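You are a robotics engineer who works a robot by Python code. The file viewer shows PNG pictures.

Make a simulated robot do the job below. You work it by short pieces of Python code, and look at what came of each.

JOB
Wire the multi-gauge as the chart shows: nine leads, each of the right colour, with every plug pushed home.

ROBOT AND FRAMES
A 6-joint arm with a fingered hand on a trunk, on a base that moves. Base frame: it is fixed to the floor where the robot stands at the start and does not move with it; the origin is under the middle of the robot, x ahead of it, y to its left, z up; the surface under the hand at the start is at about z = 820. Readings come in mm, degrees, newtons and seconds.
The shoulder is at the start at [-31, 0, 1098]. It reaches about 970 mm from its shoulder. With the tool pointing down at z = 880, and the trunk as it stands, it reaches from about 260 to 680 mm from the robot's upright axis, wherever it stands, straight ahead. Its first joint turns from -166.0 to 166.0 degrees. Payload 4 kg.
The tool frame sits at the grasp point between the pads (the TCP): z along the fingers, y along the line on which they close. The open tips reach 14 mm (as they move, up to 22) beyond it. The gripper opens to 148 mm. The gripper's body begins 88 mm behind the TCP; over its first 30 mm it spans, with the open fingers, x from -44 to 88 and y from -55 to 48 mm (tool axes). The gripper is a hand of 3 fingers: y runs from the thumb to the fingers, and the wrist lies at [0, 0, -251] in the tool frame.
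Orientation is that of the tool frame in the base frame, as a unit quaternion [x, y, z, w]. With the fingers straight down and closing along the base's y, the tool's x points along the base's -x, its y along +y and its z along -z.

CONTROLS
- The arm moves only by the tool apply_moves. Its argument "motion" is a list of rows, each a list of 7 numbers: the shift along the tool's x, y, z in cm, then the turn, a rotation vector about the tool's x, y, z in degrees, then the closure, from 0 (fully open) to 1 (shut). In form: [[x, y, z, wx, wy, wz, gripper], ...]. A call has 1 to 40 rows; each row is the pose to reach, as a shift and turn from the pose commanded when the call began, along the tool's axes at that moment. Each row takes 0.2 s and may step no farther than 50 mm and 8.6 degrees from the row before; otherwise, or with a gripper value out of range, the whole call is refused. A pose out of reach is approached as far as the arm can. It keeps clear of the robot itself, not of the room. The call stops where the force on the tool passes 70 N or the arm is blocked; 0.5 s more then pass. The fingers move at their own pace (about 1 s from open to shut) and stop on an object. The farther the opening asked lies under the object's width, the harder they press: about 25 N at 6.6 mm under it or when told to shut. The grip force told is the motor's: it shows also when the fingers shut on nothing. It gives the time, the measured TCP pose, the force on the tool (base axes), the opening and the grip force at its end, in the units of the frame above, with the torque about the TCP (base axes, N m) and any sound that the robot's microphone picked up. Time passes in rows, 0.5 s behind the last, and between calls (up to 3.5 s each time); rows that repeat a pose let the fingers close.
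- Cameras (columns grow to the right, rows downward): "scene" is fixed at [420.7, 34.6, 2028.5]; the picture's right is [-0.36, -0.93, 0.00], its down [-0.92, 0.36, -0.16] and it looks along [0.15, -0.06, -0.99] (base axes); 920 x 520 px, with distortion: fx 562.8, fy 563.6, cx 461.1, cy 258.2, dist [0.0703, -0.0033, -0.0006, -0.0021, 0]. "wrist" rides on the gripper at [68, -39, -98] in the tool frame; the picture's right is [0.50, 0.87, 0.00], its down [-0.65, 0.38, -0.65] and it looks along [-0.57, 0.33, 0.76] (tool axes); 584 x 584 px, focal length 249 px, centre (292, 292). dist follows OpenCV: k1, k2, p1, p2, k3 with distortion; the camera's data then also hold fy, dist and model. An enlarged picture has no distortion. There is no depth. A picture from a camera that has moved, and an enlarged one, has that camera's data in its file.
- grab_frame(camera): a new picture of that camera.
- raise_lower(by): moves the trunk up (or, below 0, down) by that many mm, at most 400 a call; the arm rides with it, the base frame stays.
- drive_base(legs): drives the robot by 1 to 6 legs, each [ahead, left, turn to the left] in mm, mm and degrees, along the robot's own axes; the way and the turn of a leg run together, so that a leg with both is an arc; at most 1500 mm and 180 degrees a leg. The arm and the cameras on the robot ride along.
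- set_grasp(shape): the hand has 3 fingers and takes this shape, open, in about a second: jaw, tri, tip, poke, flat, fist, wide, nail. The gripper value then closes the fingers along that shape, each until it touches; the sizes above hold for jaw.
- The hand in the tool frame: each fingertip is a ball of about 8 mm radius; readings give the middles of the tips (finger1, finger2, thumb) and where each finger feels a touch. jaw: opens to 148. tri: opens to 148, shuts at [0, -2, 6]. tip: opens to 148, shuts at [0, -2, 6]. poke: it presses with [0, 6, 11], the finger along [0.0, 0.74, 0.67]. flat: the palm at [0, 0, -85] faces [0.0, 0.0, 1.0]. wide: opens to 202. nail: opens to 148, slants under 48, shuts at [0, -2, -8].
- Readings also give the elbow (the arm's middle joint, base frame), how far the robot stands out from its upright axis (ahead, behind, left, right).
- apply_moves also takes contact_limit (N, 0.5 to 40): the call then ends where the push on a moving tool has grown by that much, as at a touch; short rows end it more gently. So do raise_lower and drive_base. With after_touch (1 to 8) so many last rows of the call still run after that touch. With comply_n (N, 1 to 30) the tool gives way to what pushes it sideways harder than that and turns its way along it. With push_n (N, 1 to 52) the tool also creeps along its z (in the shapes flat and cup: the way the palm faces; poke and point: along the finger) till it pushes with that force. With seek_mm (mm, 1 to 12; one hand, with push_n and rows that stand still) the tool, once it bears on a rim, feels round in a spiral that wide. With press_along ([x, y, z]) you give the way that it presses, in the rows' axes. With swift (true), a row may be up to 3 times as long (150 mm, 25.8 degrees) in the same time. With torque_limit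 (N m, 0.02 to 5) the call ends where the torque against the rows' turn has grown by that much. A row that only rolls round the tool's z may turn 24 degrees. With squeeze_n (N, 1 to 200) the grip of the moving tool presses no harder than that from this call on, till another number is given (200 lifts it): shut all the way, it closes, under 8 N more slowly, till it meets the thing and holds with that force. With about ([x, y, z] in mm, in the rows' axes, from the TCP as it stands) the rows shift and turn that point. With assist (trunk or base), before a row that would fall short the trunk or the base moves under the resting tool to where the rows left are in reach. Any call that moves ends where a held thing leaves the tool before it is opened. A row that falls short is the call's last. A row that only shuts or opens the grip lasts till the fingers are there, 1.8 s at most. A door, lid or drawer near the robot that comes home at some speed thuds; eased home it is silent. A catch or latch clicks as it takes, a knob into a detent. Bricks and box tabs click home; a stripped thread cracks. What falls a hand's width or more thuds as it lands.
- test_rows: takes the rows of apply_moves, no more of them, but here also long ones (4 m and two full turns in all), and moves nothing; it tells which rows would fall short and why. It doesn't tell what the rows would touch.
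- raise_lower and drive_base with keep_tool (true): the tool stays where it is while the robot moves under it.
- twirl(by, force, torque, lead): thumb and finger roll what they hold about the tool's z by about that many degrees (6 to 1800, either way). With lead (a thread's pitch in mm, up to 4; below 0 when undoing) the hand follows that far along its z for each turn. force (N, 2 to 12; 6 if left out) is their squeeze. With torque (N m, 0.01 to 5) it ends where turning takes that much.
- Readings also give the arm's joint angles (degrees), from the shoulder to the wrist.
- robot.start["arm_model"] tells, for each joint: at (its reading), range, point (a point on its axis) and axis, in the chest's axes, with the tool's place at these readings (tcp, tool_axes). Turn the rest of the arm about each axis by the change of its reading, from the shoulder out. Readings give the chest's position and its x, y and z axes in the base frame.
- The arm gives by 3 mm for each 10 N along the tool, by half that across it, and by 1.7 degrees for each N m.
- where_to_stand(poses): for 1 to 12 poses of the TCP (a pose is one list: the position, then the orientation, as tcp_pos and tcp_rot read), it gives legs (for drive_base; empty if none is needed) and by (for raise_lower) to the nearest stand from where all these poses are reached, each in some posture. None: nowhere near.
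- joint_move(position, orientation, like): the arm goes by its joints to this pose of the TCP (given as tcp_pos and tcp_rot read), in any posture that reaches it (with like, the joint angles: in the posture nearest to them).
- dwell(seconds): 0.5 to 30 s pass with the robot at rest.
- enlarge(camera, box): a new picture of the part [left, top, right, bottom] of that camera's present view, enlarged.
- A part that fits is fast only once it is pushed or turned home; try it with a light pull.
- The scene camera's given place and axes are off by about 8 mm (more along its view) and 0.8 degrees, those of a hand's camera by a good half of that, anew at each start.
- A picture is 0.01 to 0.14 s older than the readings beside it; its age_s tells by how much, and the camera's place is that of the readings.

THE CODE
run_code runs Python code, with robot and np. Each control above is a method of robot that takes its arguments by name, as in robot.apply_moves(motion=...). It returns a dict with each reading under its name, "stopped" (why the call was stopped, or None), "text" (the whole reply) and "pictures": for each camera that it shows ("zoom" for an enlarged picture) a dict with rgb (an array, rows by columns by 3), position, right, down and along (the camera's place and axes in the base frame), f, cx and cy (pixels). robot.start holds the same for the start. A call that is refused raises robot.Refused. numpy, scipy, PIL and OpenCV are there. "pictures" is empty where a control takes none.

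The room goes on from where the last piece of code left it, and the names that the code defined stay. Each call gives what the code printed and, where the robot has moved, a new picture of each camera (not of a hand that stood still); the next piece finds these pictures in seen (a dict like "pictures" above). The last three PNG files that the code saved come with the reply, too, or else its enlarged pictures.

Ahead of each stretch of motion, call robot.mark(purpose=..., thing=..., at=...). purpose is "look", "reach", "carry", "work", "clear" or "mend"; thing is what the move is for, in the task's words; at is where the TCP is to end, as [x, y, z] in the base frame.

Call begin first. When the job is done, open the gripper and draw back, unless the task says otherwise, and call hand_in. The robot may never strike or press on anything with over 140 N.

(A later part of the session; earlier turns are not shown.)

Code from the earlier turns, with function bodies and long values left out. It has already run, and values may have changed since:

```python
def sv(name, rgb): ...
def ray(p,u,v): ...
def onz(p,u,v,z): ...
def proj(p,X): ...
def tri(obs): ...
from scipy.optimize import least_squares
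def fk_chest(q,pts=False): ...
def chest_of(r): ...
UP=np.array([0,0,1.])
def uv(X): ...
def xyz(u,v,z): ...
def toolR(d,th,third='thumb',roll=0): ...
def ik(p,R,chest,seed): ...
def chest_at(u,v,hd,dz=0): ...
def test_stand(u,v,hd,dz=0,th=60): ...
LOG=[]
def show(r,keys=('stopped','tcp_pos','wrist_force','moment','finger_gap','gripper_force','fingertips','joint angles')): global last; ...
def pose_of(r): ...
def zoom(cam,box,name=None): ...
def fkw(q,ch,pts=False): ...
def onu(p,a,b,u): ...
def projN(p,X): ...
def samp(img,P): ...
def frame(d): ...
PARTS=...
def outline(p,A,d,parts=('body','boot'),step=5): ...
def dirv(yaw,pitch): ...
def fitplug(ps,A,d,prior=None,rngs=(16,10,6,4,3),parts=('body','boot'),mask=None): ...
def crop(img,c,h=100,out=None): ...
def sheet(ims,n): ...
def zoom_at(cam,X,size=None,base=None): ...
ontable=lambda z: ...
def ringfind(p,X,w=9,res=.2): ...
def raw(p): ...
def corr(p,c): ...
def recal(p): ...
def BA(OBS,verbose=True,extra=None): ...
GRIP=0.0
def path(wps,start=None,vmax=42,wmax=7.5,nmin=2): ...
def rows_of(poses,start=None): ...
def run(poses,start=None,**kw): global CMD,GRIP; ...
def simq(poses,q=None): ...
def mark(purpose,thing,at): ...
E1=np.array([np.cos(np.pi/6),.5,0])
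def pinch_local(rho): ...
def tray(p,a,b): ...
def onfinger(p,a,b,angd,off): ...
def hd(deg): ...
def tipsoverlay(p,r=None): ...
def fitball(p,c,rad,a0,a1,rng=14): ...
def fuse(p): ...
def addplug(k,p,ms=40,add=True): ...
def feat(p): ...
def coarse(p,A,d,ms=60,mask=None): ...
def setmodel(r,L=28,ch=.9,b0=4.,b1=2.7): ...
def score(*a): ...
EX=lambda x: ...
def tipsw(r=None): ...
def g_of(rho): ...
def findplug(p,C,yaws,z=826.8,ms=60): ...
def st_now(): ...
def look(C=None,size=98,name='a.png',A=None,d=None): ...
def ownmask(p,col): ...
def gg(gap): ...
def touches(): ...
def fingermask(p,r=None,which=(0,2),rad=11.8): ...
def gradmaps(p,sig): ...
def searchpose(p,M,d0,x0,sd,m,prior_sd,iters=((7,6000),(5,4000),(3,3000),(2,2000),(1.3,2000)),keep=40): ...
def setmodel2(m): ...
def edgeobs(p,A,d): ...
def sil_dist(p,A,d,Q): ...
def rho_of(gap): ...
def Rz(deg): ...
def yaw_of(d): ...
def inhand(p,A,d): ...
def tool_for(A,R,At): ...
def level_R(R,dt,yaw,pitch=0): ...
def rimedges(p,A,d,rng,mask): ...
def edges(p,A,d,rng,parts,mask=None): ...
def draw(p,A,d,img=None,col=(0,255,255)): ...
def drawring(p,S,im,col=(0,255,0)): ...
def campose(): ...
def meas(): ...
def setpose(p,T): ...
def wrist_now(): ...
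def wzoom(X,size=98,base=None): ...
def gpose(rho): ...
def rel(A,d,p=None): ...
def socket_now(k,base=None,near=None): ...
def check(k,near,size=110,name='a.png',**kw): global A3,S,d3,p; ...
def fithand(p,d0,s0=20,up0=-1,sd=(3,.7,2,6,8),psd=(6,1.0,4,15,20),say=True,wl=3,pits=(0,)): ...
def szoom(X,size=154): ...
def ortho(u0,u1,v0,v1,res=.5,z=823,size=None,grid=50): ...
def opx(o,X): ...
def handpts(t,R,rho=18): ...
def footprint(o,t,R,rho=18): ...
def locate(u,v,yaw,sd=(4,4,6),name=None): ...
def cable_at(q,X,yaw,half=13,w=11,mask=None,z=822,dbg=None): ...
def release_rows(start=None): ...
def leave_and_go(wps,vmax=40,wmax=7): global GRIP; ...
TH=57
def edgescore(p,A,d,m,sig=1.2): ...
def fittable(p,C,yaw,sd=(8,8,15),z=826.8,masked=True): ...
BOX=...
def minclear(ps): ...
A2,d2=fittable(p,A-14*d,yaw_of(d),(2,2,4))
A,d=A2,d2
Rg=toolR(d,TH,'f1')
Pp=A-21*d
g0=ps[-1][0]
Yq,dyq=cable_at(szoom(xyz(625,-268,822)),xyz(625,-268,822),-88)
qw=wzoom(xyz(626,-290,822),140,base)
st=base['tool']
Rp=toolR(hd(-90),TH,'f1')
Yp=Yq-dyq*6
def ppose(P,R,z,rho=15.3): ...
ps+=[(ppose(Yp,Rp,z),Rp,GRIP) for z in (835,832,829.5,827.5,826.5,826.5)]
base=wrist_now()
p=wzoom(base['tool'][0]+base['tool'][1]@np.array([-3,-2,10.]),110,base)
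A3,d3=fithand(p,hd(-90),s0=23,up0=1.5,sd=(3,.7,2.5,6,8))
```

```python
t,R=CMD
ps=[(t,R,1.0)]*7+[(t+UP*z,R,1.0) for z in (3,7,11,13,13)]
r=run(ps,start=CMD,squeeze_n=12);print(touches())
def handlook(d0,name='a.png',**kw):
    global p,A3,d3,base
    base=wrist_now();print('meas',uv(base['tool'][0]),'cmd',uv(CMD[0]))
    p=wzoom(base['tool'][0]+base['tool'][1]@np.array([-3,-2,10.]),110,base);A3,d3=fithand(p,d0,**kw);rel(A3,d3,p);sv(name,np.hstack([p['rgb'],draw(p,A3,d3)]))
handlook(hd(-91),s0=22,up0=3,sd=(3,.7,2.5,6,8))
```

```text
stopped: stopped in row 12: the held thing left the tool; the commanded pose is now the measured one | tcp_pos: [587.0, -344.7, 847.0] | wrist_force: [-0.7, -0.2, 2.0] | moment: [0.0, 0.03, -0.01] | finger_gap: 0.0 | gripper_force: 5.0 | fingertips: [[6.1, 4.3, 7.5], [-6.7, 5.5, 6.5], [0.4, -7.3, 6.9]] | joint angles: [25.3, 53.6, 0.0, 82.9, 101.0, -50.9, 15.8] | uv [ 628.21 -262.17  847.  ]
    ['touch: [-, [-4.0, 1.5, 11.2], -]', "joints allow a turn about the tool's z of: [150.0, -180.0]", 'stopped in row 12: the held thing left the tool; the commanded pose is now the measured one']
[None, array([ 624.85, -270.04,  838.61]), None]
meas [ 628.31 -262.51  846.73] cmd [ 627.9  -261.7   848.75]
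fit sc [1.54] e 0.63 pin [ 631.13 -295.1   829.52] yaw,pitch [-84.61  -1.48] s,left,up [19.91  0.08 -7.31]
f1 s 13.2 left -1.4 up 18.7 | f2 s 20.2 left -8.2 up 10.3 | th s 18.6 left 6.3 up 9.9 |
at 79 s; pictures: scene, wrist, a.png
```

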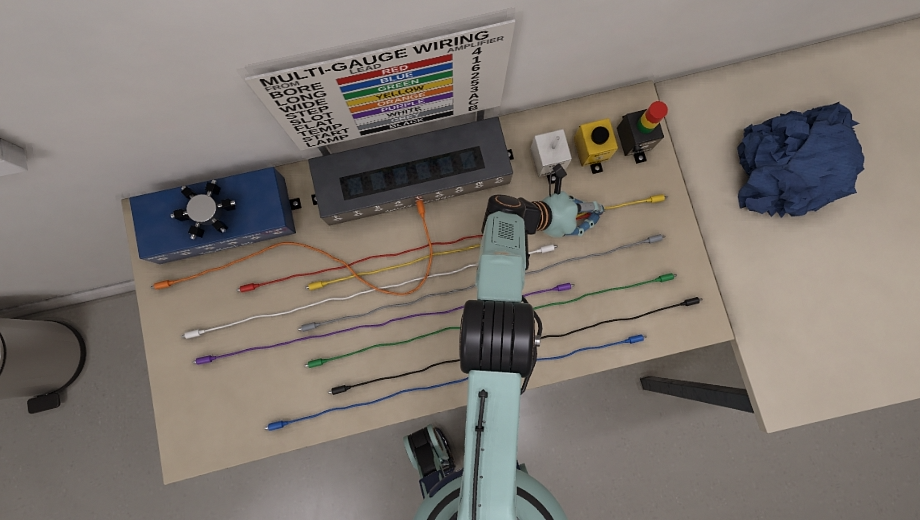

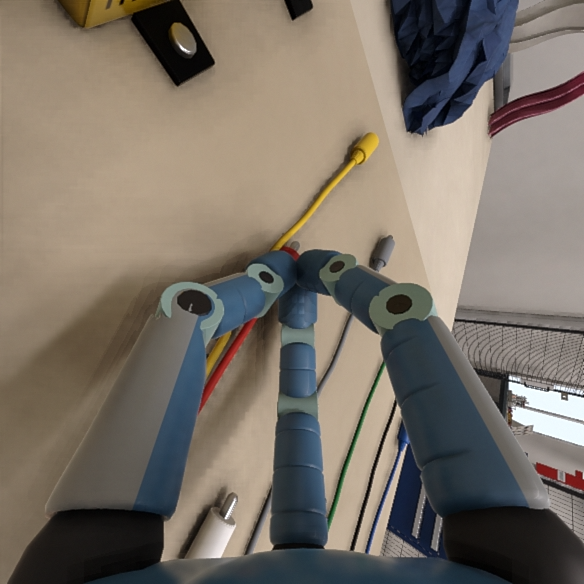

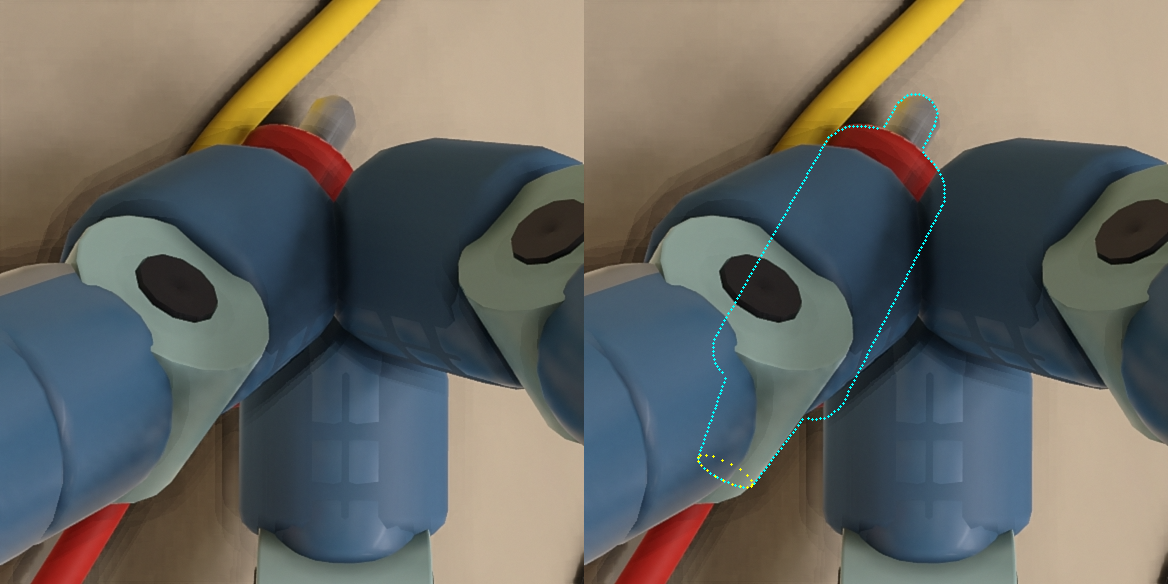

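```python
st=meas()
Rg=toolR(hd(-88),TH,'f1')
mark('mend','red lead, right plug: grip anew',st[0]-UP*8)
ps=[(st[0]+UP*2,Rg,gg(16)),(st[0]+UP*2,Rg,gg(28)),(st[0]+UP*1,Rg,gg(28))]
r=run(ps,start=st,squeeze_n=2)
base=wrist_now();print('meas',uv(base['tool'][0]),'cmd',uv(CMD[0]))
p=wzoom(xyz(629,-272,827),110,base);A,d=fittable(p,xyz(629,-272,827),-87,(3,3,6));sv('a.png',draw(p,A,d,tipsoverlay(p)))
Aw,dw=locate(575,-151,-92,name='b.png')
```

```text
stopped: None | tcp_pos: [586.0, -345.7, 846.3] | wrist_force: [-0.4, -0.5, 0.1] | moment: [-0.02, -0.01, 0.0] | finger_gap: 27.7 | gripper_force: 0.0 | fingertips: [[18.9, 11.2, 5.5], [-19.1, 11.2, 5.7], [0.2, -22.4, 6.6]] | joint angles: [25.6, 52.8, 0.0, 84.9, 97.9, -49.2, 17.3] | uv [ 627.36 -263.3   846.3 ]
    ["joints allow a turn about the tool's z of: [150.0, -190.0]"]
meas [ 628.7  -263.81  846.24] cmd [ 628.31 -262.51  847.73]
plug front [ 628.61 -287.65  826.82] yaw -85.8 sc 2.92 e 0.67
plug front [ 575.51 -165.53  826.8 ] yaw -89.7 sc 1.83 e 0.32
at 80 s; pictures: scene, wrist, a.png, b.png
```

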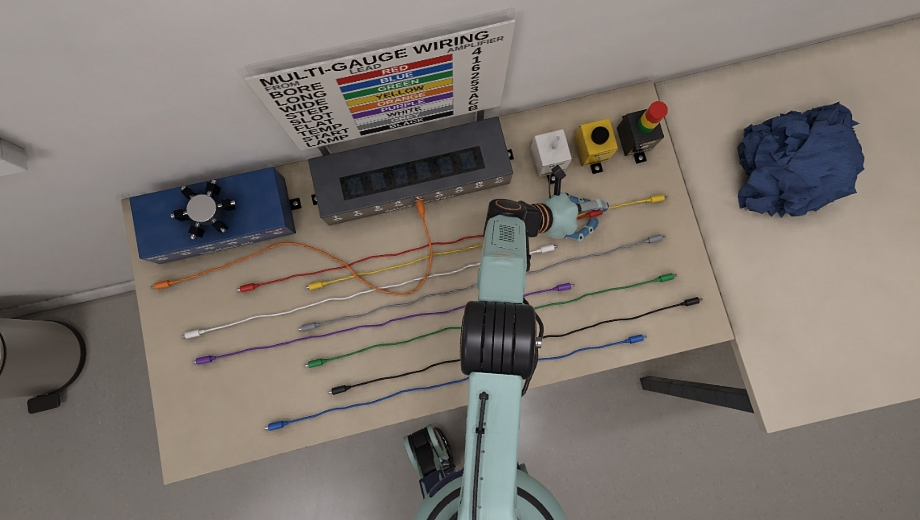

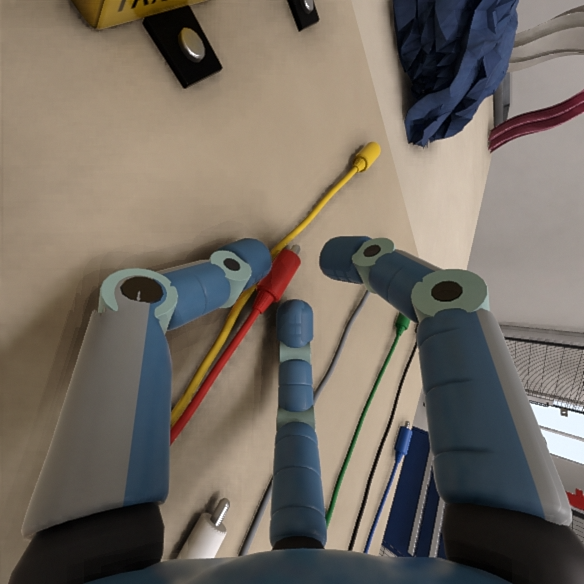

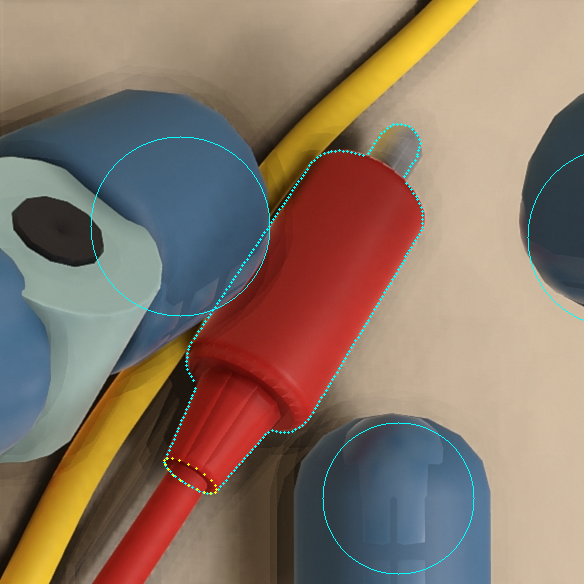

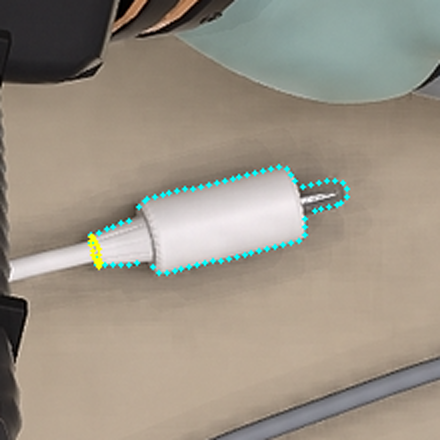

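```python
st=((base['tool'][0]+CMD[0])/2,CMD[1])
Rg=toolR(d,TH,'f1');Pp=A-20.5*d;Pp[2]=828.3
ps=[(gpose(22)+UP*z,Rg,gg(28)) for z in (3,.5)]
ps+=[(gpose(rho_of(g)),Rg,gg(g)) for g in (24,20,16.5)];g0=ps[-1][0]
ps+=[(g0,Rg,gg(13))]*2
GRIP=gg(13)
Rp=toolR(dw,TH,'f1');Cw=Aw-14*dw
ps+=path([(g0+UP*14-d*3,Rg,GRIP),(ppose(Cw+dw*35,Rp,851),Rp,GRIP),(ppose(Cw,Rp,849),Rp,GRIP)],start=(g0,Rg),vmax=18,wmax=4)
print(len(ps))
r=run(ps,start=st,squeeze_n=2);print(touches())
handlook(dw,s0=21,up0=-1,pits=(0,10))
```

```text
17
stopped: stopped in row 17: the held thing left the tool; the commanded pose is now the measured one | tcp_pos: [546.0, -234.9, 857.9] | wrist_force: [-0.2, 1.1, -0.3] | moment: [0.01, -0.02, -0.01] | finger_gap: 19.4 | gripper_force: 2.1 | fingertips: [[11.5, 6.8, 4.4], [-13.1, 7.8, 5.1], [-0.2, -16.0, 5.3]] | joint angles: [16.2, 44.2, 0.0, 103.0, 98.7, -54.5, 30.6] | uv [ 572.74 -158.93  857.9 ]
    ["joints allow a turn about the tool's z of: [140.0, -200.0]", 'stopped in row 17: the held thing left the tool; the commanded pose is now the measured one']
[]
meas [ 572.58 -159.74  858.77] cmd [ 575.44 -151.33  858.25]
fit sc [1.39 1.44] e 1.0 pin [ 570.38 -179.25  850.42] yaw,pitch [-96.58  22.85] s,left,up [10.3   0.07 -4.3 ]
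f1 s -8.4 left 1.1 up 19.2 | f2 s 6.9 left -13.2 up 6.3 | th s 10.4 left 13.6 up 7.0 |
at 90 s; pictures: scene, wrist, a.png
```

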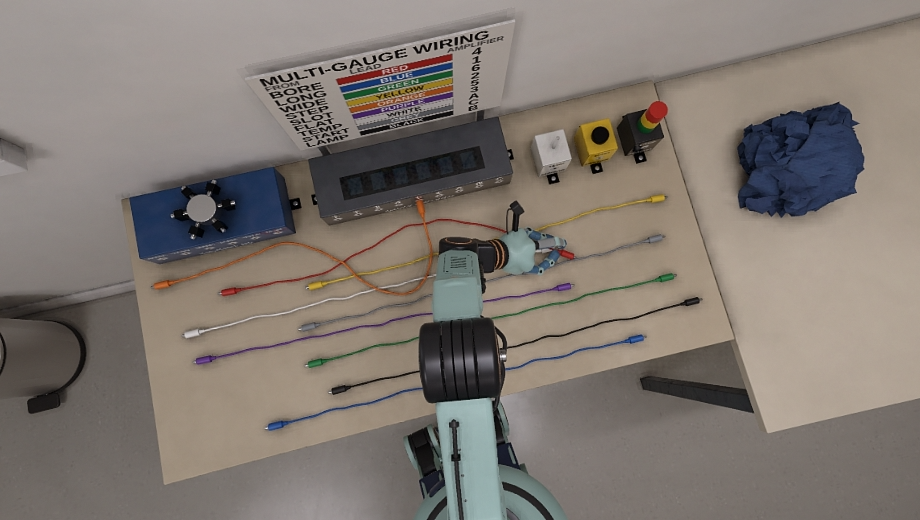

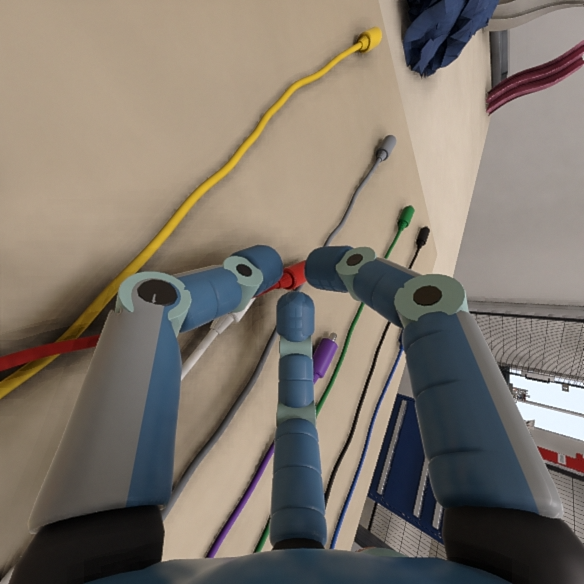

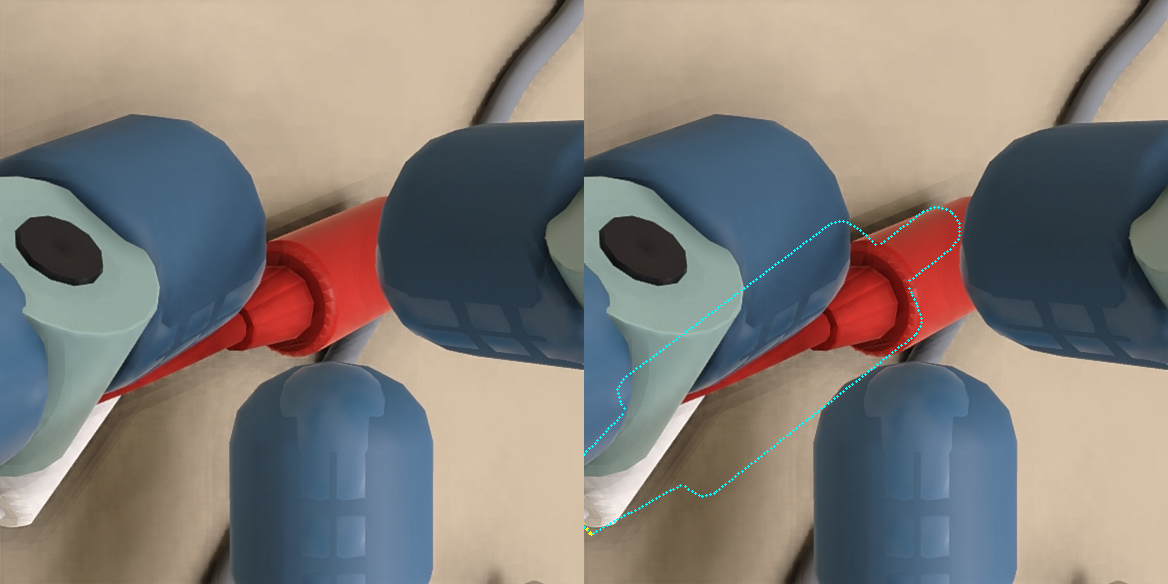

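```python
o=ortho(440,720,-330,-20,res=.36);sv('map.png',o['im'])
q=wzoom(xyz(560,-180,827),220);sv('a.png',q['rgb'])
```

```text
at 90 s; pictures: map.png, a.png
```

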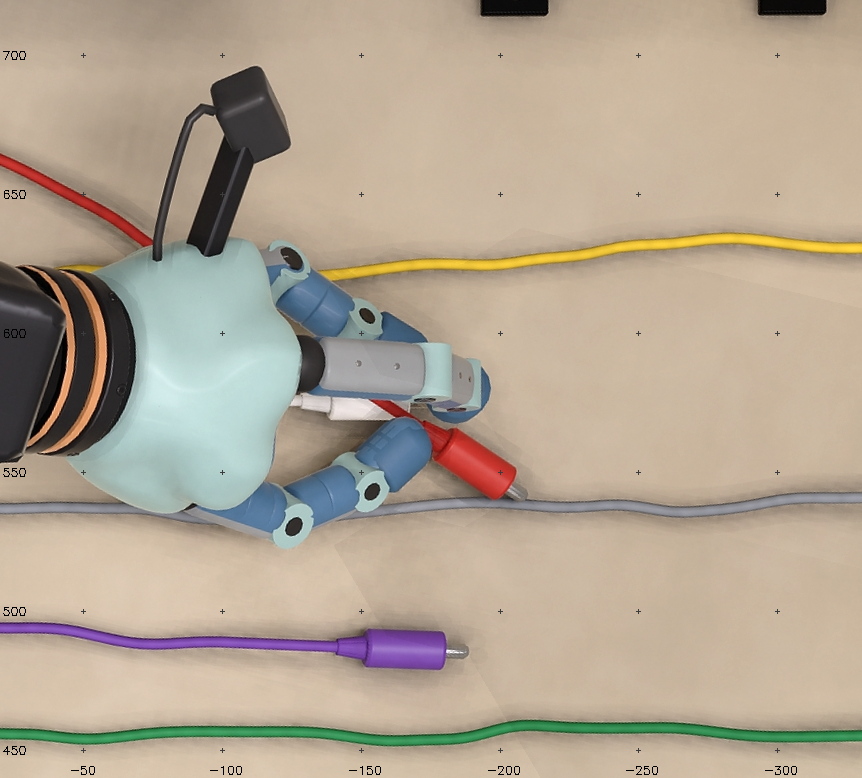

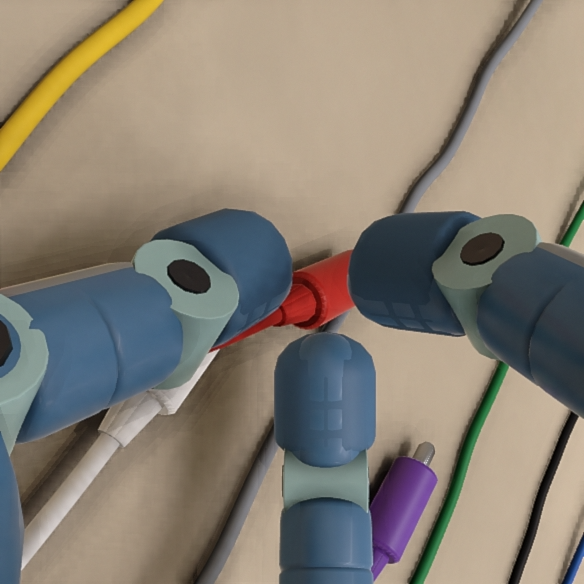

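```python
import inspect
o=ortho(300,800,-490,730,res=.8);sv('map.png',o['im'])
o2=ortho(400,760,-480,0,res=.4);sv('map2.png',o2['im'])
print(last['text'])
```

```text
time_s: 89.9
tcp_pos: [546.0, -234.9, 857.9]
tcp_rot: [0.731, -0.489, 0.212, 0.427]
wrist_force: [-0.2, 1.1, -0.3]
moment: [0.01, -0.02, -0.01]
finger_gap: 19.4
gripper_force: 2.1
shape: jaw
fingertips: [[11.5, 6.8, 4.4], [-13.1, 7.8, 5.1], [-0.2, -16.0, 5.3]]
joint angles: [16.2, 44.2, 0.0, 103.0, 98.7, -54.5, 30.6]
elbow: [405.1, 35.8, 1294.6]
joints allow a turn about the tool's z of: [140.0, -200.0]
trunk travel left (down, up): [-250.0, 67.0]
robot x, y, heading: [126.5, 118.1, -0.2]
stands out: [524.0, 293.0, 354.0, 373.0]
chest position: [66.5, 115.5, 1104.0]
chest axes: [[0.988, -0.0023, -0.1541], [0.0023, 1.0, 0.0], [0.1541, -0.0004, 0.9881]]
stopped in row 17: the held thing left the tool; the commanded pose is now the measured one
at 90 s; pictures: map.png, map2.png
```

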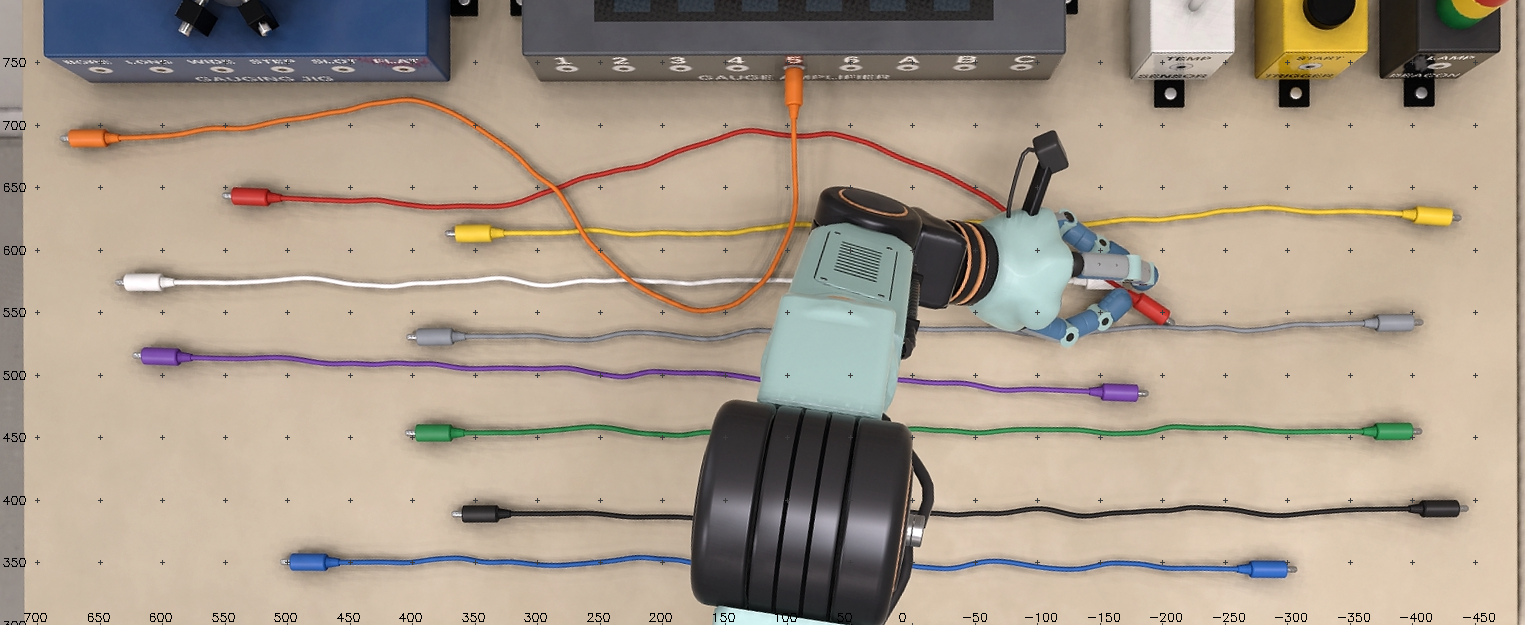

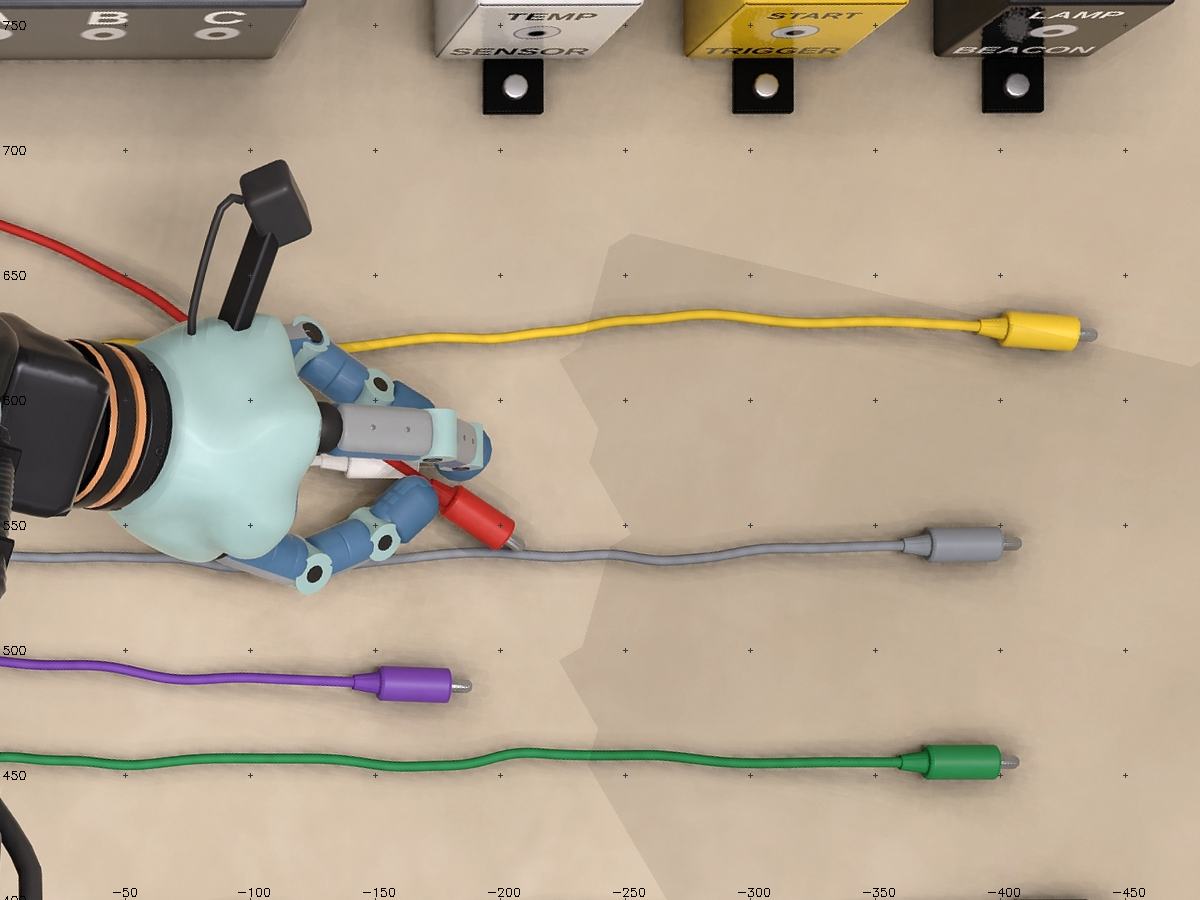

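```python
for i,r in enumerate(LOG):
    print(i,r.get('time_s'),r.get('shape'),uv(np.array(r['tcp_pos'])),r.get('finger_gap'),r.get('gripper_force'),r.get('fingertips'),(r.get('stopped') or '')[:50])
print(robot.start['text'][:3000])
```

```text
0 2.0 jaw [ 498.8  -106.64 1135.  ] 147.6 0.0 [[70.5, 40.8, 5.8], [-70.7, 41.2, 6.5], [0.7, -81.5, 6.5]] 
1 6.1 jaw [549.84 -33.98 994.3 ] 147.6 0.0 [[70.5, 40.8, 5.8], [-70.7, 41.2, 6.5], [0.7, -81.5, 6.5]] 
2 7.8 jaw [674.64 -80.23 886.5 ] 50.4 0.1 [[26.9, 17.0, 4.9], [-27.4, 16.4, 6.2], [0.7, -33.9, 6.7]] 
3 9.5 jaw [679.24 -97.67 862.3 ] 19.4 0.0 [[10.4, 6.2, 2.8], [-9.8, 5.4, 3.2], [-0.2, -15.1, 4.9]] 
4 10.9 jaw [681.28 -95.57 851.9 ] 34.6 0.0 [[21.9, 12.6, 6.6], [-20.2, 12.2, 5.9], [0.4, -25.4, 6.0]] 
5 12.7 jaw [681.17 -96.29 842.6 ] 34.9 0.1 [[21.9, 12.6, 6.6], [-20.2, 12.2, 5.9], [0.4, -25.4, 6.0]] stopped in row 6: the force on the tool changed by
6 14.0 jaw [680.14 -93.91 840.6 ] 18.4 0.0 [[3.9, -0.3, -0.8], [-5.1, 8.4, 1.8], [0.8, -12.3, 3.1]] 
7 15.2 jaw [680.69 -94.95 840.2 ] 10.6 3.5 [[4.9, -3.3, 2.7], [0.3, 4.9, 2.8], [0.8, -12.3, 3.1]] 
8 16.2 jaw [677.78 -93.63 847.3 ] 34.5 0.0 [[20.5, 12.7, 5.1], [-22.2, 12.3, 5.7], [0.1, -24.3, 6.1]] 
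9 17.6 jaw [682.01 -99.51 842.1 ] 19.5 5.5 [[6.0, 3.4, 0.0], [-7.1, 7.4, 2.4], [-0.3, -12.5, 3.4]] 
10 18.6 jaw [681.84 -98.22 844.2 ] 33.0 0.1 [[21.3, 12.1, 6.3], [-21.5, 11.7, 6.3], [0.2, -25.2, 5.8]] 
11 19.5 jaw [ 680.95 -100.56  840.8 ] 26.6 0.0 [[16.9, 9.6, 4.9], [-17.2, 10.1, 5.5], [-0.1, -20.4, 5.4]] 
12 20.9 jaw [ 681.58 -100.78  841.4 ] 24.1 0.0 [[16.9, 9.9, 5.4], [-17.0, 11.5, 6.5], [-0.1, -20.4, 5.4]] 
13 22.1 jaw [ 682.28 -100.68  840.3 ] 18.7 0.0 [[15.5, 9.2, 5.9], [-15.8, 10.0, 7.7], [0.1, -17.8, 5.5]] 
14 23.1 jaw [ 682.22 -100.99  839.5 ] 15.7 0.0 [[13.7, 8.6, 6.2], [-14.5, 8.6, 5.8], [0.5, -16.4, 5.6]] 
15 24.4 jaw [ 681.59 -101.58  838.8 ] 13.2 2.4 [[8.1, 4.9, 3.5], [-10.2, 8.8, 5.0], [-0.4, -15.8, 6.3]] 
16 25.8 jaw [ 682.34 -101.89  843.  ] 11.5 4.9 [[4.5, 3.1, 2.8], [-9.0, 9.1, 5.1], [0.4, -14.3, 6.4]] 
17 27.6 jaw [681.66 -99.15 842.9 ] 8.3 0.0 [[4.1, 0.5, 1.9], [-4.3, 7.1, 3.9], [-0.3, -8.7, 5.5]] 
18 28.4 jaw [ 681.02 -101.86  844.1 ] 31.3 0.1 [[20.0, 11.6, 5.8], [-20.6, 10.6, 6.4], [0.1, -23.6, 6.6]] 
19 30.8 jaw [ 683.84 -103.29  840.8 ] 18.3 2.7 [[11.1, 5.7, 3.7], [-12.9, 7.5, 4.7], [0.5, -15.1, 5.4]] 
20 34.0 jaw [694.22  95.84 867.8 ] 18.5 3.1 [[11.1, 5.7, 3.7], [-12.9, 7.5, 4.7], [0.5, -15.1, 5.4]] 
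21 35.3 jaw [703.93  94.94 874.6 ] 18.5 3.3 [[11.1, 5.7, 3.7], [-12.9, 7.5, 4.7], [0.5, -15.1, 5.4]] 
22 37.0 jaw [708.08  95.61 874.2 ] 15.4 2.4 [[9.9, 6.0, 3.6], [-10.8, 6.0, 4.2], [-0.4, -11.7, 4.7]] stopped in row 6: the held thing left the tool; th
23 38.4 jaw [708.08  95.61 874.1 ] 13.7 0.0 [[11.8, 7.1, 5.6], [-13.1, 6.8, 5.9], [-0.3, -14.4, 5.1]] 
24 39.8 jaw [703.64  81.48 841.3 ] 28.2 0.0 [[18.9, 11.0, 5.2], [-17.9, 11.1, 6.0], [-0.4, -21.1, 5.3]] 
25 43.3 jaw [702.34  82.92 844.2 ] 15.2 4.7 [[9.5, 5.1, 3.2], [-10.8, 6.6, 5.8], [0.1, -15.6, 6.2]] 
26 44.8 jaw [702.6   92.84 871.5 ] 14.4 6.0 [[4.8, 2.7, 2.0], [-9.7, 6.9, 4.9], [0.4, -15.3, 5.4]] 
27 46.3 jaw [707.27  93.38 870.5 ] 13.4 5.5 [[5.6, 3.8, 2.6], [-12.2, 5.8, 5.3], [0.4, -15.3, 5.4]] 
28 47.6 jaw [708.8   93.28 877.9 ] 14.1 6.0 [[5.4, 3.2, 1.6], [-10.0, 6.1, 4.9], [0.4, -15.3, 5.4]] 
29 48.5 jaw [717.28  93.23 875.5 ] 11.5 0.0 [[10.8, 5.4, 5.0], [-11.3, 5.8, 6.1], [0.3, -15.2, 6.8]] stopped in row 2: the held thing left the tool; th
30 50.3 jaw [707.84  89.22 860.4 ] 33.5 0.0 [[20.9, 11.5, 5.8], [-21.2, 11.6, 5.3], [0.2, -23.7, 6.1]] 
31 53.0 jaw [701.55  96.84 866.  ] 19.4 3.0 [[11.8, 7.1, 4.0], [-12.1, 8.6, 5.4], [-0.4, -15.5, 4.5]] 
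32 54.3 jaw [698.11  96.87 864.8 ] 16.9 9.5 [[7.0, 5.0, 3.8], [-11.4, 6.8, 5.2], [0.7, -15.0, 5.5]] 
33 55.8 jaw [701.11  94.15 868.6 ] 16.1 9.7 [[6.9, 3.7, 2.9], [-10.9, 6.4, 5.6], [0.7, -15.0, 5.5]] 
34 57.3 jaw [706.89  93.22 867.2 ] 17.6 14.1 [[7.5, 3.8, 2.3], [-11.3, 6.6, 3.4], [0.7, -15.0, 5.5]] 
35 58.4 jaw [709.12  93.83 868.8 ] 17.7 13.9 [[5.4, 3.9, 1.4], [-12.0, 5.3, 4.4], [0.7, -15.0, 5.5]] 
36 59.8 jaw [712.43  93.98 867.1 ] 17.8 20.1 [[5.4, 3.9, 1.4], [-10.7, 4.6, 3.4], [-0.4, -14.8, 3.7]] 
37 60.9 jaw [711.85  93.8  868.4 ] 16.8 19.6 [[6.6, 4.1, 2.8], [-10.8, 6.8, 4.0], [1.0, -14.4, 4.1]] 
38 62.2 jaw [696.26  94.2  891.1 ] 29.1 0.0 [[18.2, 12.1, 6.1], [-19.0, 11.1, 6.4], [-0.4, -23.1, 5.7]] 
39 65.8 jaw [ 646.75 -229.37  857.1 ] 28.8 0.0 [[18.8, 11.8, 5.4], [-19.0, 11.1, 6.4], [-0.1, -21.7, 6.0]] 
40 73.3 jaw [ 644.79 -225.4   847.9 ] 16.0 1.7 [[11.9, 7.4, 4.7], [-12.9, 7.9, 4.9], [0.4, -14.9, 5.5]] 
41 75.8 jaw [ 627.63 -263.06  838.4 ] 16.0 1.7 [[11.9, 7.4, 4.7], [-12.0, 8.3, 5.9], [-0.1, -13.9, 4.7]] 
42 78.8 jaw [ 628.21 -262.17  847.  ] 0.0 5.0 [[6.1, 4.3, 7.5], [-6.7, 5.5, 6.5], [0.4, -7.3, 6.9]] stopped in row 12: the held thing left the tool; t
43 80.3 jaw [ 627.36 -263.3   846.3 ] 27.7 0.0 [[18.9, 11.2, 5.5], [-19.1, 11.2, 5.7], [0.2, -22.4, 6.6]] 
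44 89.9 jaw [ 572.74 -158.93  857.9 ] 19.4 2.1 [[11.5, 6.8, 4.4], [-13.1, 7.8, 5.1], [-0.2, -16.0, 5.3]] stopped in row 17: the held thing left the tool; t
time_s: 0.0
tcp_pos: [353.5, -287.5, 1136.1]
tcp_rot: [-0.001, 1.0, 0.0, 0.001]
wrist_force: [0.0, 0.0, -0.7]
moment: [0.0, 0.05, -0.02]
finger_gap: 147.6
gripper_force: 0.0
shape: jaw
fingertips: [[70.5, 40.8, 5.8], [-70.7, 41.2, 6.5], [0.7, -81.5, 6.5]]
joint angles: [40.6, 8.8, 0.0, 90.8, 6.0, 73.7, -132.0]
elbow: [96.2, -64.8, 1446.0]
trunk travel left (down, up): [-250.0, 67.0]
robot x, y, heading: [-1.7, -5.7, 0.0]
stands out: [436.0, 293.0, 354.0, 379.0]
chest position: [-59.3, -0.3, 1102.8]
chest axes: [[0.988, 0.0, -0.1541], [0.0, 1.0, 0.0], [0.1541, 0.0, 0.988]]
at 90 s; pictures: none, as the robot has not moved
```

```python
base=wrist_now();t,R=base['tool']
p=wzoom(t+R@np.array([0,-3,0.]),170,base);sv('a.png',p['rgb']);sv('b.png',base['rgb'])
q=szoom(t,154);sv('c.png',q['rgb']);print(p['rgb'].shape,q['rgb'].shape)
print(robot.start['arm_model'] if 0 else [k for k in robot.start])
```

```text
(584, 584, 3) (518, 920, 3)
['stopped', 'text', 'time_s', 'tcp_pos', 'tcp_rot', 'wrist_force', 'moment', 'finger_gap', 'gripper_force', 'shape', 'fingertips', 'joint angles', 'elbow', 'trunk travel left (down, up)', 'robot x, y, heading', 'stands out', 'chest position', 'chest axes', 'pictures', 'arm_model']
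at 90 s; pictures: a.png, b.png, c.png
```

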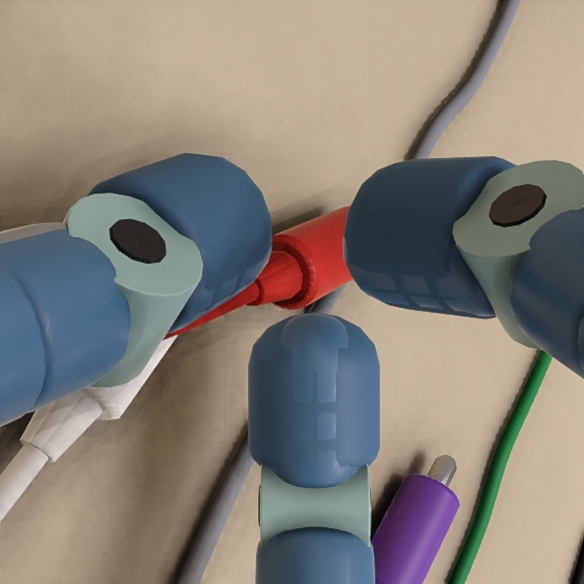

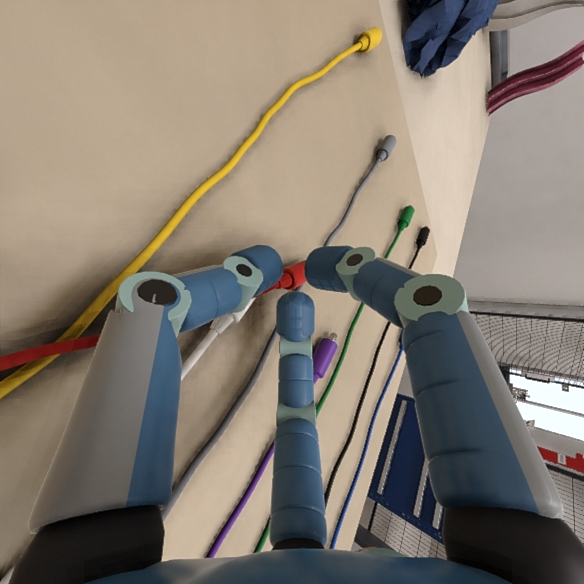

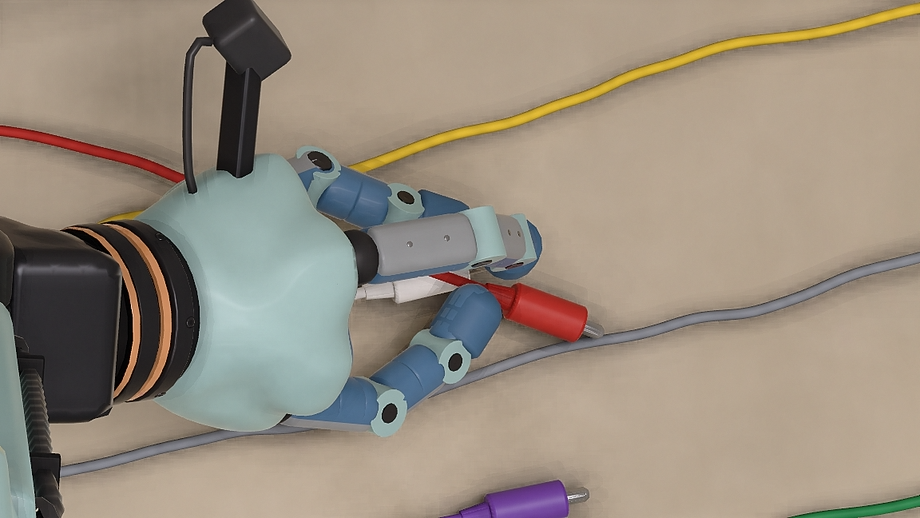

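```python
A,d=locate(555,-191,-127)
q=szoom(A-14*d);pw=wzoom(A-14*d,120)
m=fingermask(pw,which=(0,1,2))
x=fitplug([q],A,d,prior=ontable(826.8),rngs=(4,3),parts=('body','boot','pin'))
print(uv(x[0]),yaw_of(x[1]))
sv('a.png',np.hstack([draw(pw,A,d),crop(draw(q,A,d),projN(q,A-14*d)[0],146,584)]))
for n,(u,v,y) in {'white':(575,-151,-90),'purple':(486,-166,-92),'grey':(541,-385,-90),'yellow':(626,-415,-92),'green':(454,-385,-90),'black':(393,-420,-90),'blue':(344,-287,-90)}.items():
    print(n,end=' ');locate(u,v,y)
print(PARTS)
```

```text
plug front [ 544.84 -201.1   826.8 ] yaw -124.2 sc 3.06 e 0.62
[ 544.85 -201.15  826.8 ] -124.01248620713658
white plug front [ 566.84 -172.03  826.8 ] yaw -101.0 sc 2.02 e 0.91
purple plug front [ 485.77 -178.16  826.8 ] yaw -91.8 sc 3.31 e 0.52
grey plug front [ 542.18 -397.19  826.8 ] yaw -89.0 sc 2.22 e 0.42
yellow plug front [ 626.04 -427.32  826.8 ] yaw -93.9 sc 3.34 e 0.47
green plug front [ 455.24 -395.96  826.8 ] yaw -89.7 sc 3.34 e 0.62
black plug front [ 393.79 -433.06  826.8 ] yaw -89.3 sc 1.94 e 0.55
blue plug front [ 345.36 -296.43  826.8 ] yaw -90.2 sc 3.32 e 0.49
{'body': [(0, 5.97), (0.3, 6.67), (1.0, 6.97), (26.35, 6.97), (27.505, 6.475), (28, 5.32)], 'boot': [(28, 4.45), (37.7, 2.85)], 'pin': [(0, 2.35), (-7.450000000000001, 2.35), (-8.625, 2.0351), (-9.485100000000001, 1.175), (-9.8, 0.05)]}
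at 90 s; pictures: a.png
```

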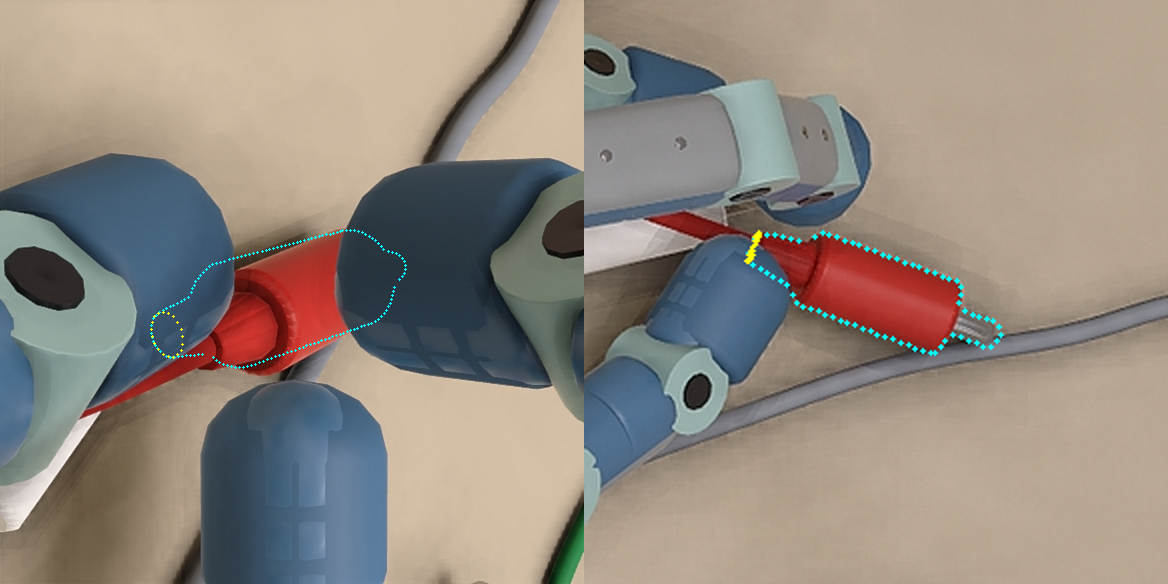

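```python
def fit2(pw,q,A,d,pits=(0,-8,-16,-24),m=None,touch=True,say=True):
    "two-view fit of a plug whose nose or belly is on the table"
    m=m or fingermask(pw,which=(0,1,2));best=[]
    for pit in pits:
        d0=dirv(np.arctan2(d[1],d[0]),np.radians(pit));x=np.r_[A[:2],819.8+7*np.cos(np.radians(pit)),np.arctan2(d[1],d[0]),np.radians(pit)]
        for rng in (12,8,5,3):
            dd=dirv(*x[3:]);E=[edges(pw,x[:3],dd,rng*1.5,('body','boot','pin'),m),edges(q,x[:3],dd,min(rng,5),('body','boot','pin'),None)]
            def f(x):
                dd=dirv(*x[3:]);a,b=frame(dd);r=[]
                for p_,(O,Q),w in zip((pw,q),E,(.6,1)):
                    P=projN(p_,x[:3]-O[:,:1]*dd+O[:,1:2]*a+O[:,2:3]*b);e=((P-Q)*O[:,3:]).sum(1);c=rng/3
                    r.append(w*np.sign(e)*c*np.sqrt(np.log1p((e/c)**2)))
                if touch: r.append(np.array([(x[2]-819.8-7*np.cos(x[4])-max(0,28*np.sin(x[4])))*5]))
                return np.concatenate(r)
            s=least_squares(f,x,x_scale=[1,1,1,.05,.05]);x=s.x
        dd=dirv(*x[3:]);sc=edgescore(pw,x[:3],dd,m);best.append((sc,x[:3].copy(),dd))
        if say: print(pit,uv(x[:3]),round(yaw_of(dd),1),round(np.degrees(x[4]),1),round(sc,2),round(np.sqrt(np.mean(s.fun**2)),2))
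    return max(best,key=lambda b:b[0])[1:]
A2,d2=fit2(pw,q,A,d)
sv('a.png',np.hstack([draw(pw,A2,d2),crop(draw(q,A2,d2),projN(q,A-14*d)[0],146,584)]))
print('axis at s=21',uv(A2-21*d2))
pv=wzoom(xyz(572,-165,827),160);sv('b.png',pv['rgb'])
```

```text
0 [ 544.01 -200.16  831.97] -126.8 10.9 1.57 0.68
-8 [ 545.17 -200.62  826.6 ] -122.0 -10.1 1.72 0.5
-16 [ 545.2  -200.59  826.62] -122.0 -10.1 1.71 0.51
-24 [ 545.2  -200.58  826.61] -122.1 -10.4 1.71 0.54
axis at s=21 [ 556.14 -183.09  830.27]
at 90 s; pictures: a.png, b.png
```

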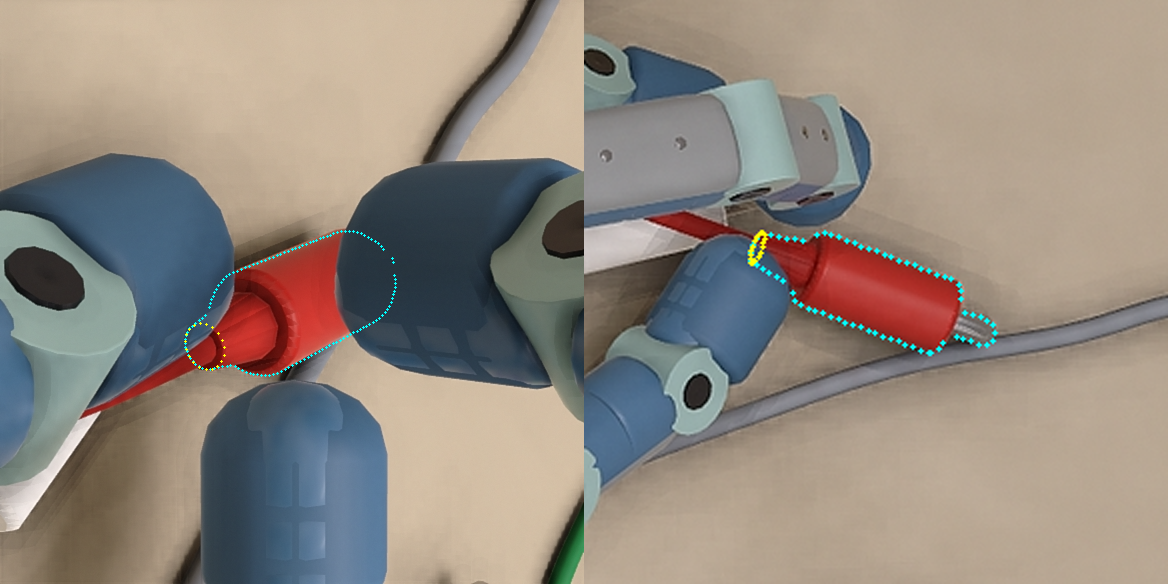

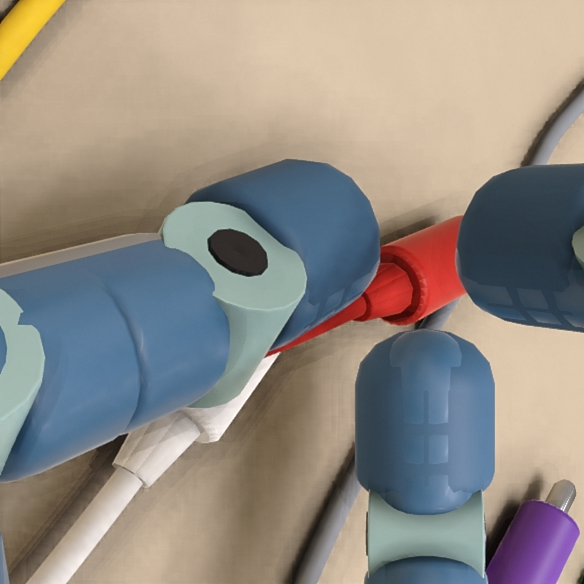

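```python
pw2=wzoom(xyz(575,-150,827),120)
sv('a.png',draw(pw2,xyz(575.5,-165.5,826.8),hd(-90)))
q=szoom(xyz(540,-200,822));cable_at(q,xyz(538,-225,822),-90);cable_at(q,xyz(538,-175,822),-90,half=8,w=6)
st=meas();print(uv(st[0]),GRIP)
def pp(u,v,z,yaw,th,gap):
    "tool pose that puts the middle of the pinching pair at (u,v,z)"
    R=toolR(hd(yaw),th,'f1');return (xyz(u,v,z)-R@pinch_local(rho_of(gap)),R,gg(gap))
w=[pp(559,-178,850,-116,51,24),pp(558,-183,840,-122,49,25),pp(559,-183.3,833.2,-122,49,25),pp(564.5,-182.3,831.2,-119,49,24),pp(565,-182,828.2,-118,49,22)]
print([uv(a[0]) for a in w], uv(st[0]+st[1]@pinch_local(15)))
ps=path(w[:2],start=st,vmax=20,wmax=6)
print(len(ps));print(np.round(simq(ps+w[2:]),1))
```

```text
cable [ 537.83 -225.    822.  ] yaw -89.6 rms 0.23 n 14
cable [ 538.24 -175.    822.  ] yaw -84.6 rms 0.06 n 14
[ 572.59 -159.76  858.77] 0.9121621621621622
[array([ 558.29, -179.47,  861.55]), array([ 556.84, -184.86,  851.67]), array([ 557.84, -185.16,  844.87]), array([ 563.51, -184.08,  842.68]), array([ 564.2 , -183.5 ,  839.31])] [ 572.63 -160.69  849.21]
8
[[ 16.4  44.6   0.  101.5 101.7 -55.1  29.3   3.    0. ]
 [ 17.   45.4   0.   98.2 107.8 -56.8  26.3   6.1   0. ]
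 [ 17.7  46.2   0.   94.8 113.4 -58.8  23.7   5.7   0. ]
 [ 18.6  47.2   0.   91.2 118.7 -61.   21.4   5.3   0. ]
 [ 19.6  48.3   0.   87.6 123.6 -63.3  19.4   4.9   0. ]
 [ 20.8  49.5   0.   83.8 128.2 -65.7  17.7   4.6   0. ]
 [ 21.7  50.9   0.   80.9 131.3 -67.1  17.    3.    0. ]
 [ 22.1  51.8   0.   79.4 132.7 -67.7  16.8   1.5   0. ]
 [ 22.1  52.7   0.   78.8 132.7 -67.5  17.1   0.9   0. ]
 [ 21.6  52.4   0.   79.9 130.8 -65.7  16.8   1.8   0. ]
 [ 21.4  52.5   0.   80.5 130.1 -64.8  17.    0.9   0. ]]
at 90 s; pictures: a.png
```

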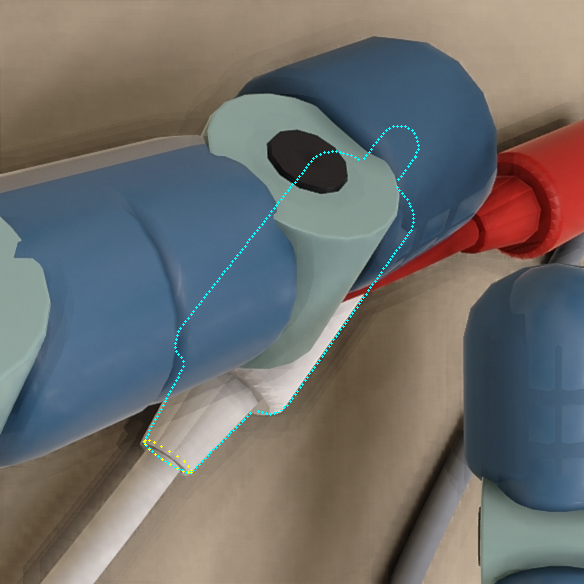

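```python
w=[pp(560,-178,850,-114,51,24),pp(557.5,-182.8,841,-122,49,25)]
ps=path(w,start=st,vmax=22,wmax=7)
ps+=[pp(558,-183.1,834,-122,49,25),pp(562.5,-185.8,831.2,-120,49,24),pp(563,-186.1,828.3,-119,49,22)]
mark('mend','red lead plug, pick it up again',ps[-1][0])
r=run(ps,start=st,squeeze_n=3)
print([uv(a) for a in tipsw()],touches())
base=wrist_now();pw=wzoom(xyz(558,-190,830),110,base);q=szoom(xyz(558,-190,830))
sv('a.png',np.hstack([pw['rgb'],crop(q['rgb'],projN(q,xyz(558,-190,830))[0],146,584)]))
```

```text
stopped: None | tcp_pos: [531.0, -261.8, 840.2] | wrist_force: [-0.1, 0.3, 1.9] | moment: [-0.04, -0.01, 0.01] | finger_gap: 21.9 | gripper_force: 0.0 | fingertips: [[15.5, 10.8, 6.0], [-15.9, 9.6, 4.9], [-0.3, -17.9, 6.2]] | joint angles: [21.9, 52.7, 0.0, 79.9, 130.5, -65.6, 16.9] | uv [ 561.52 -187.61  840.2 ]
    ['touch: [-, -, [-5.2, -19.0, 15.3]]', "joints allow a turn about the tool's z of: [150.0, -190.0]"]
[array([ 551.94, -201.52,  850.57]), array([ 548.34, -177.82,  830.22]), array([ 575.55, -193.94,  829.15])] [None, None, array([ 572.39, -196.5 ,  819.59])]
at 93 s; pictures: scene, wrist, a.png
```

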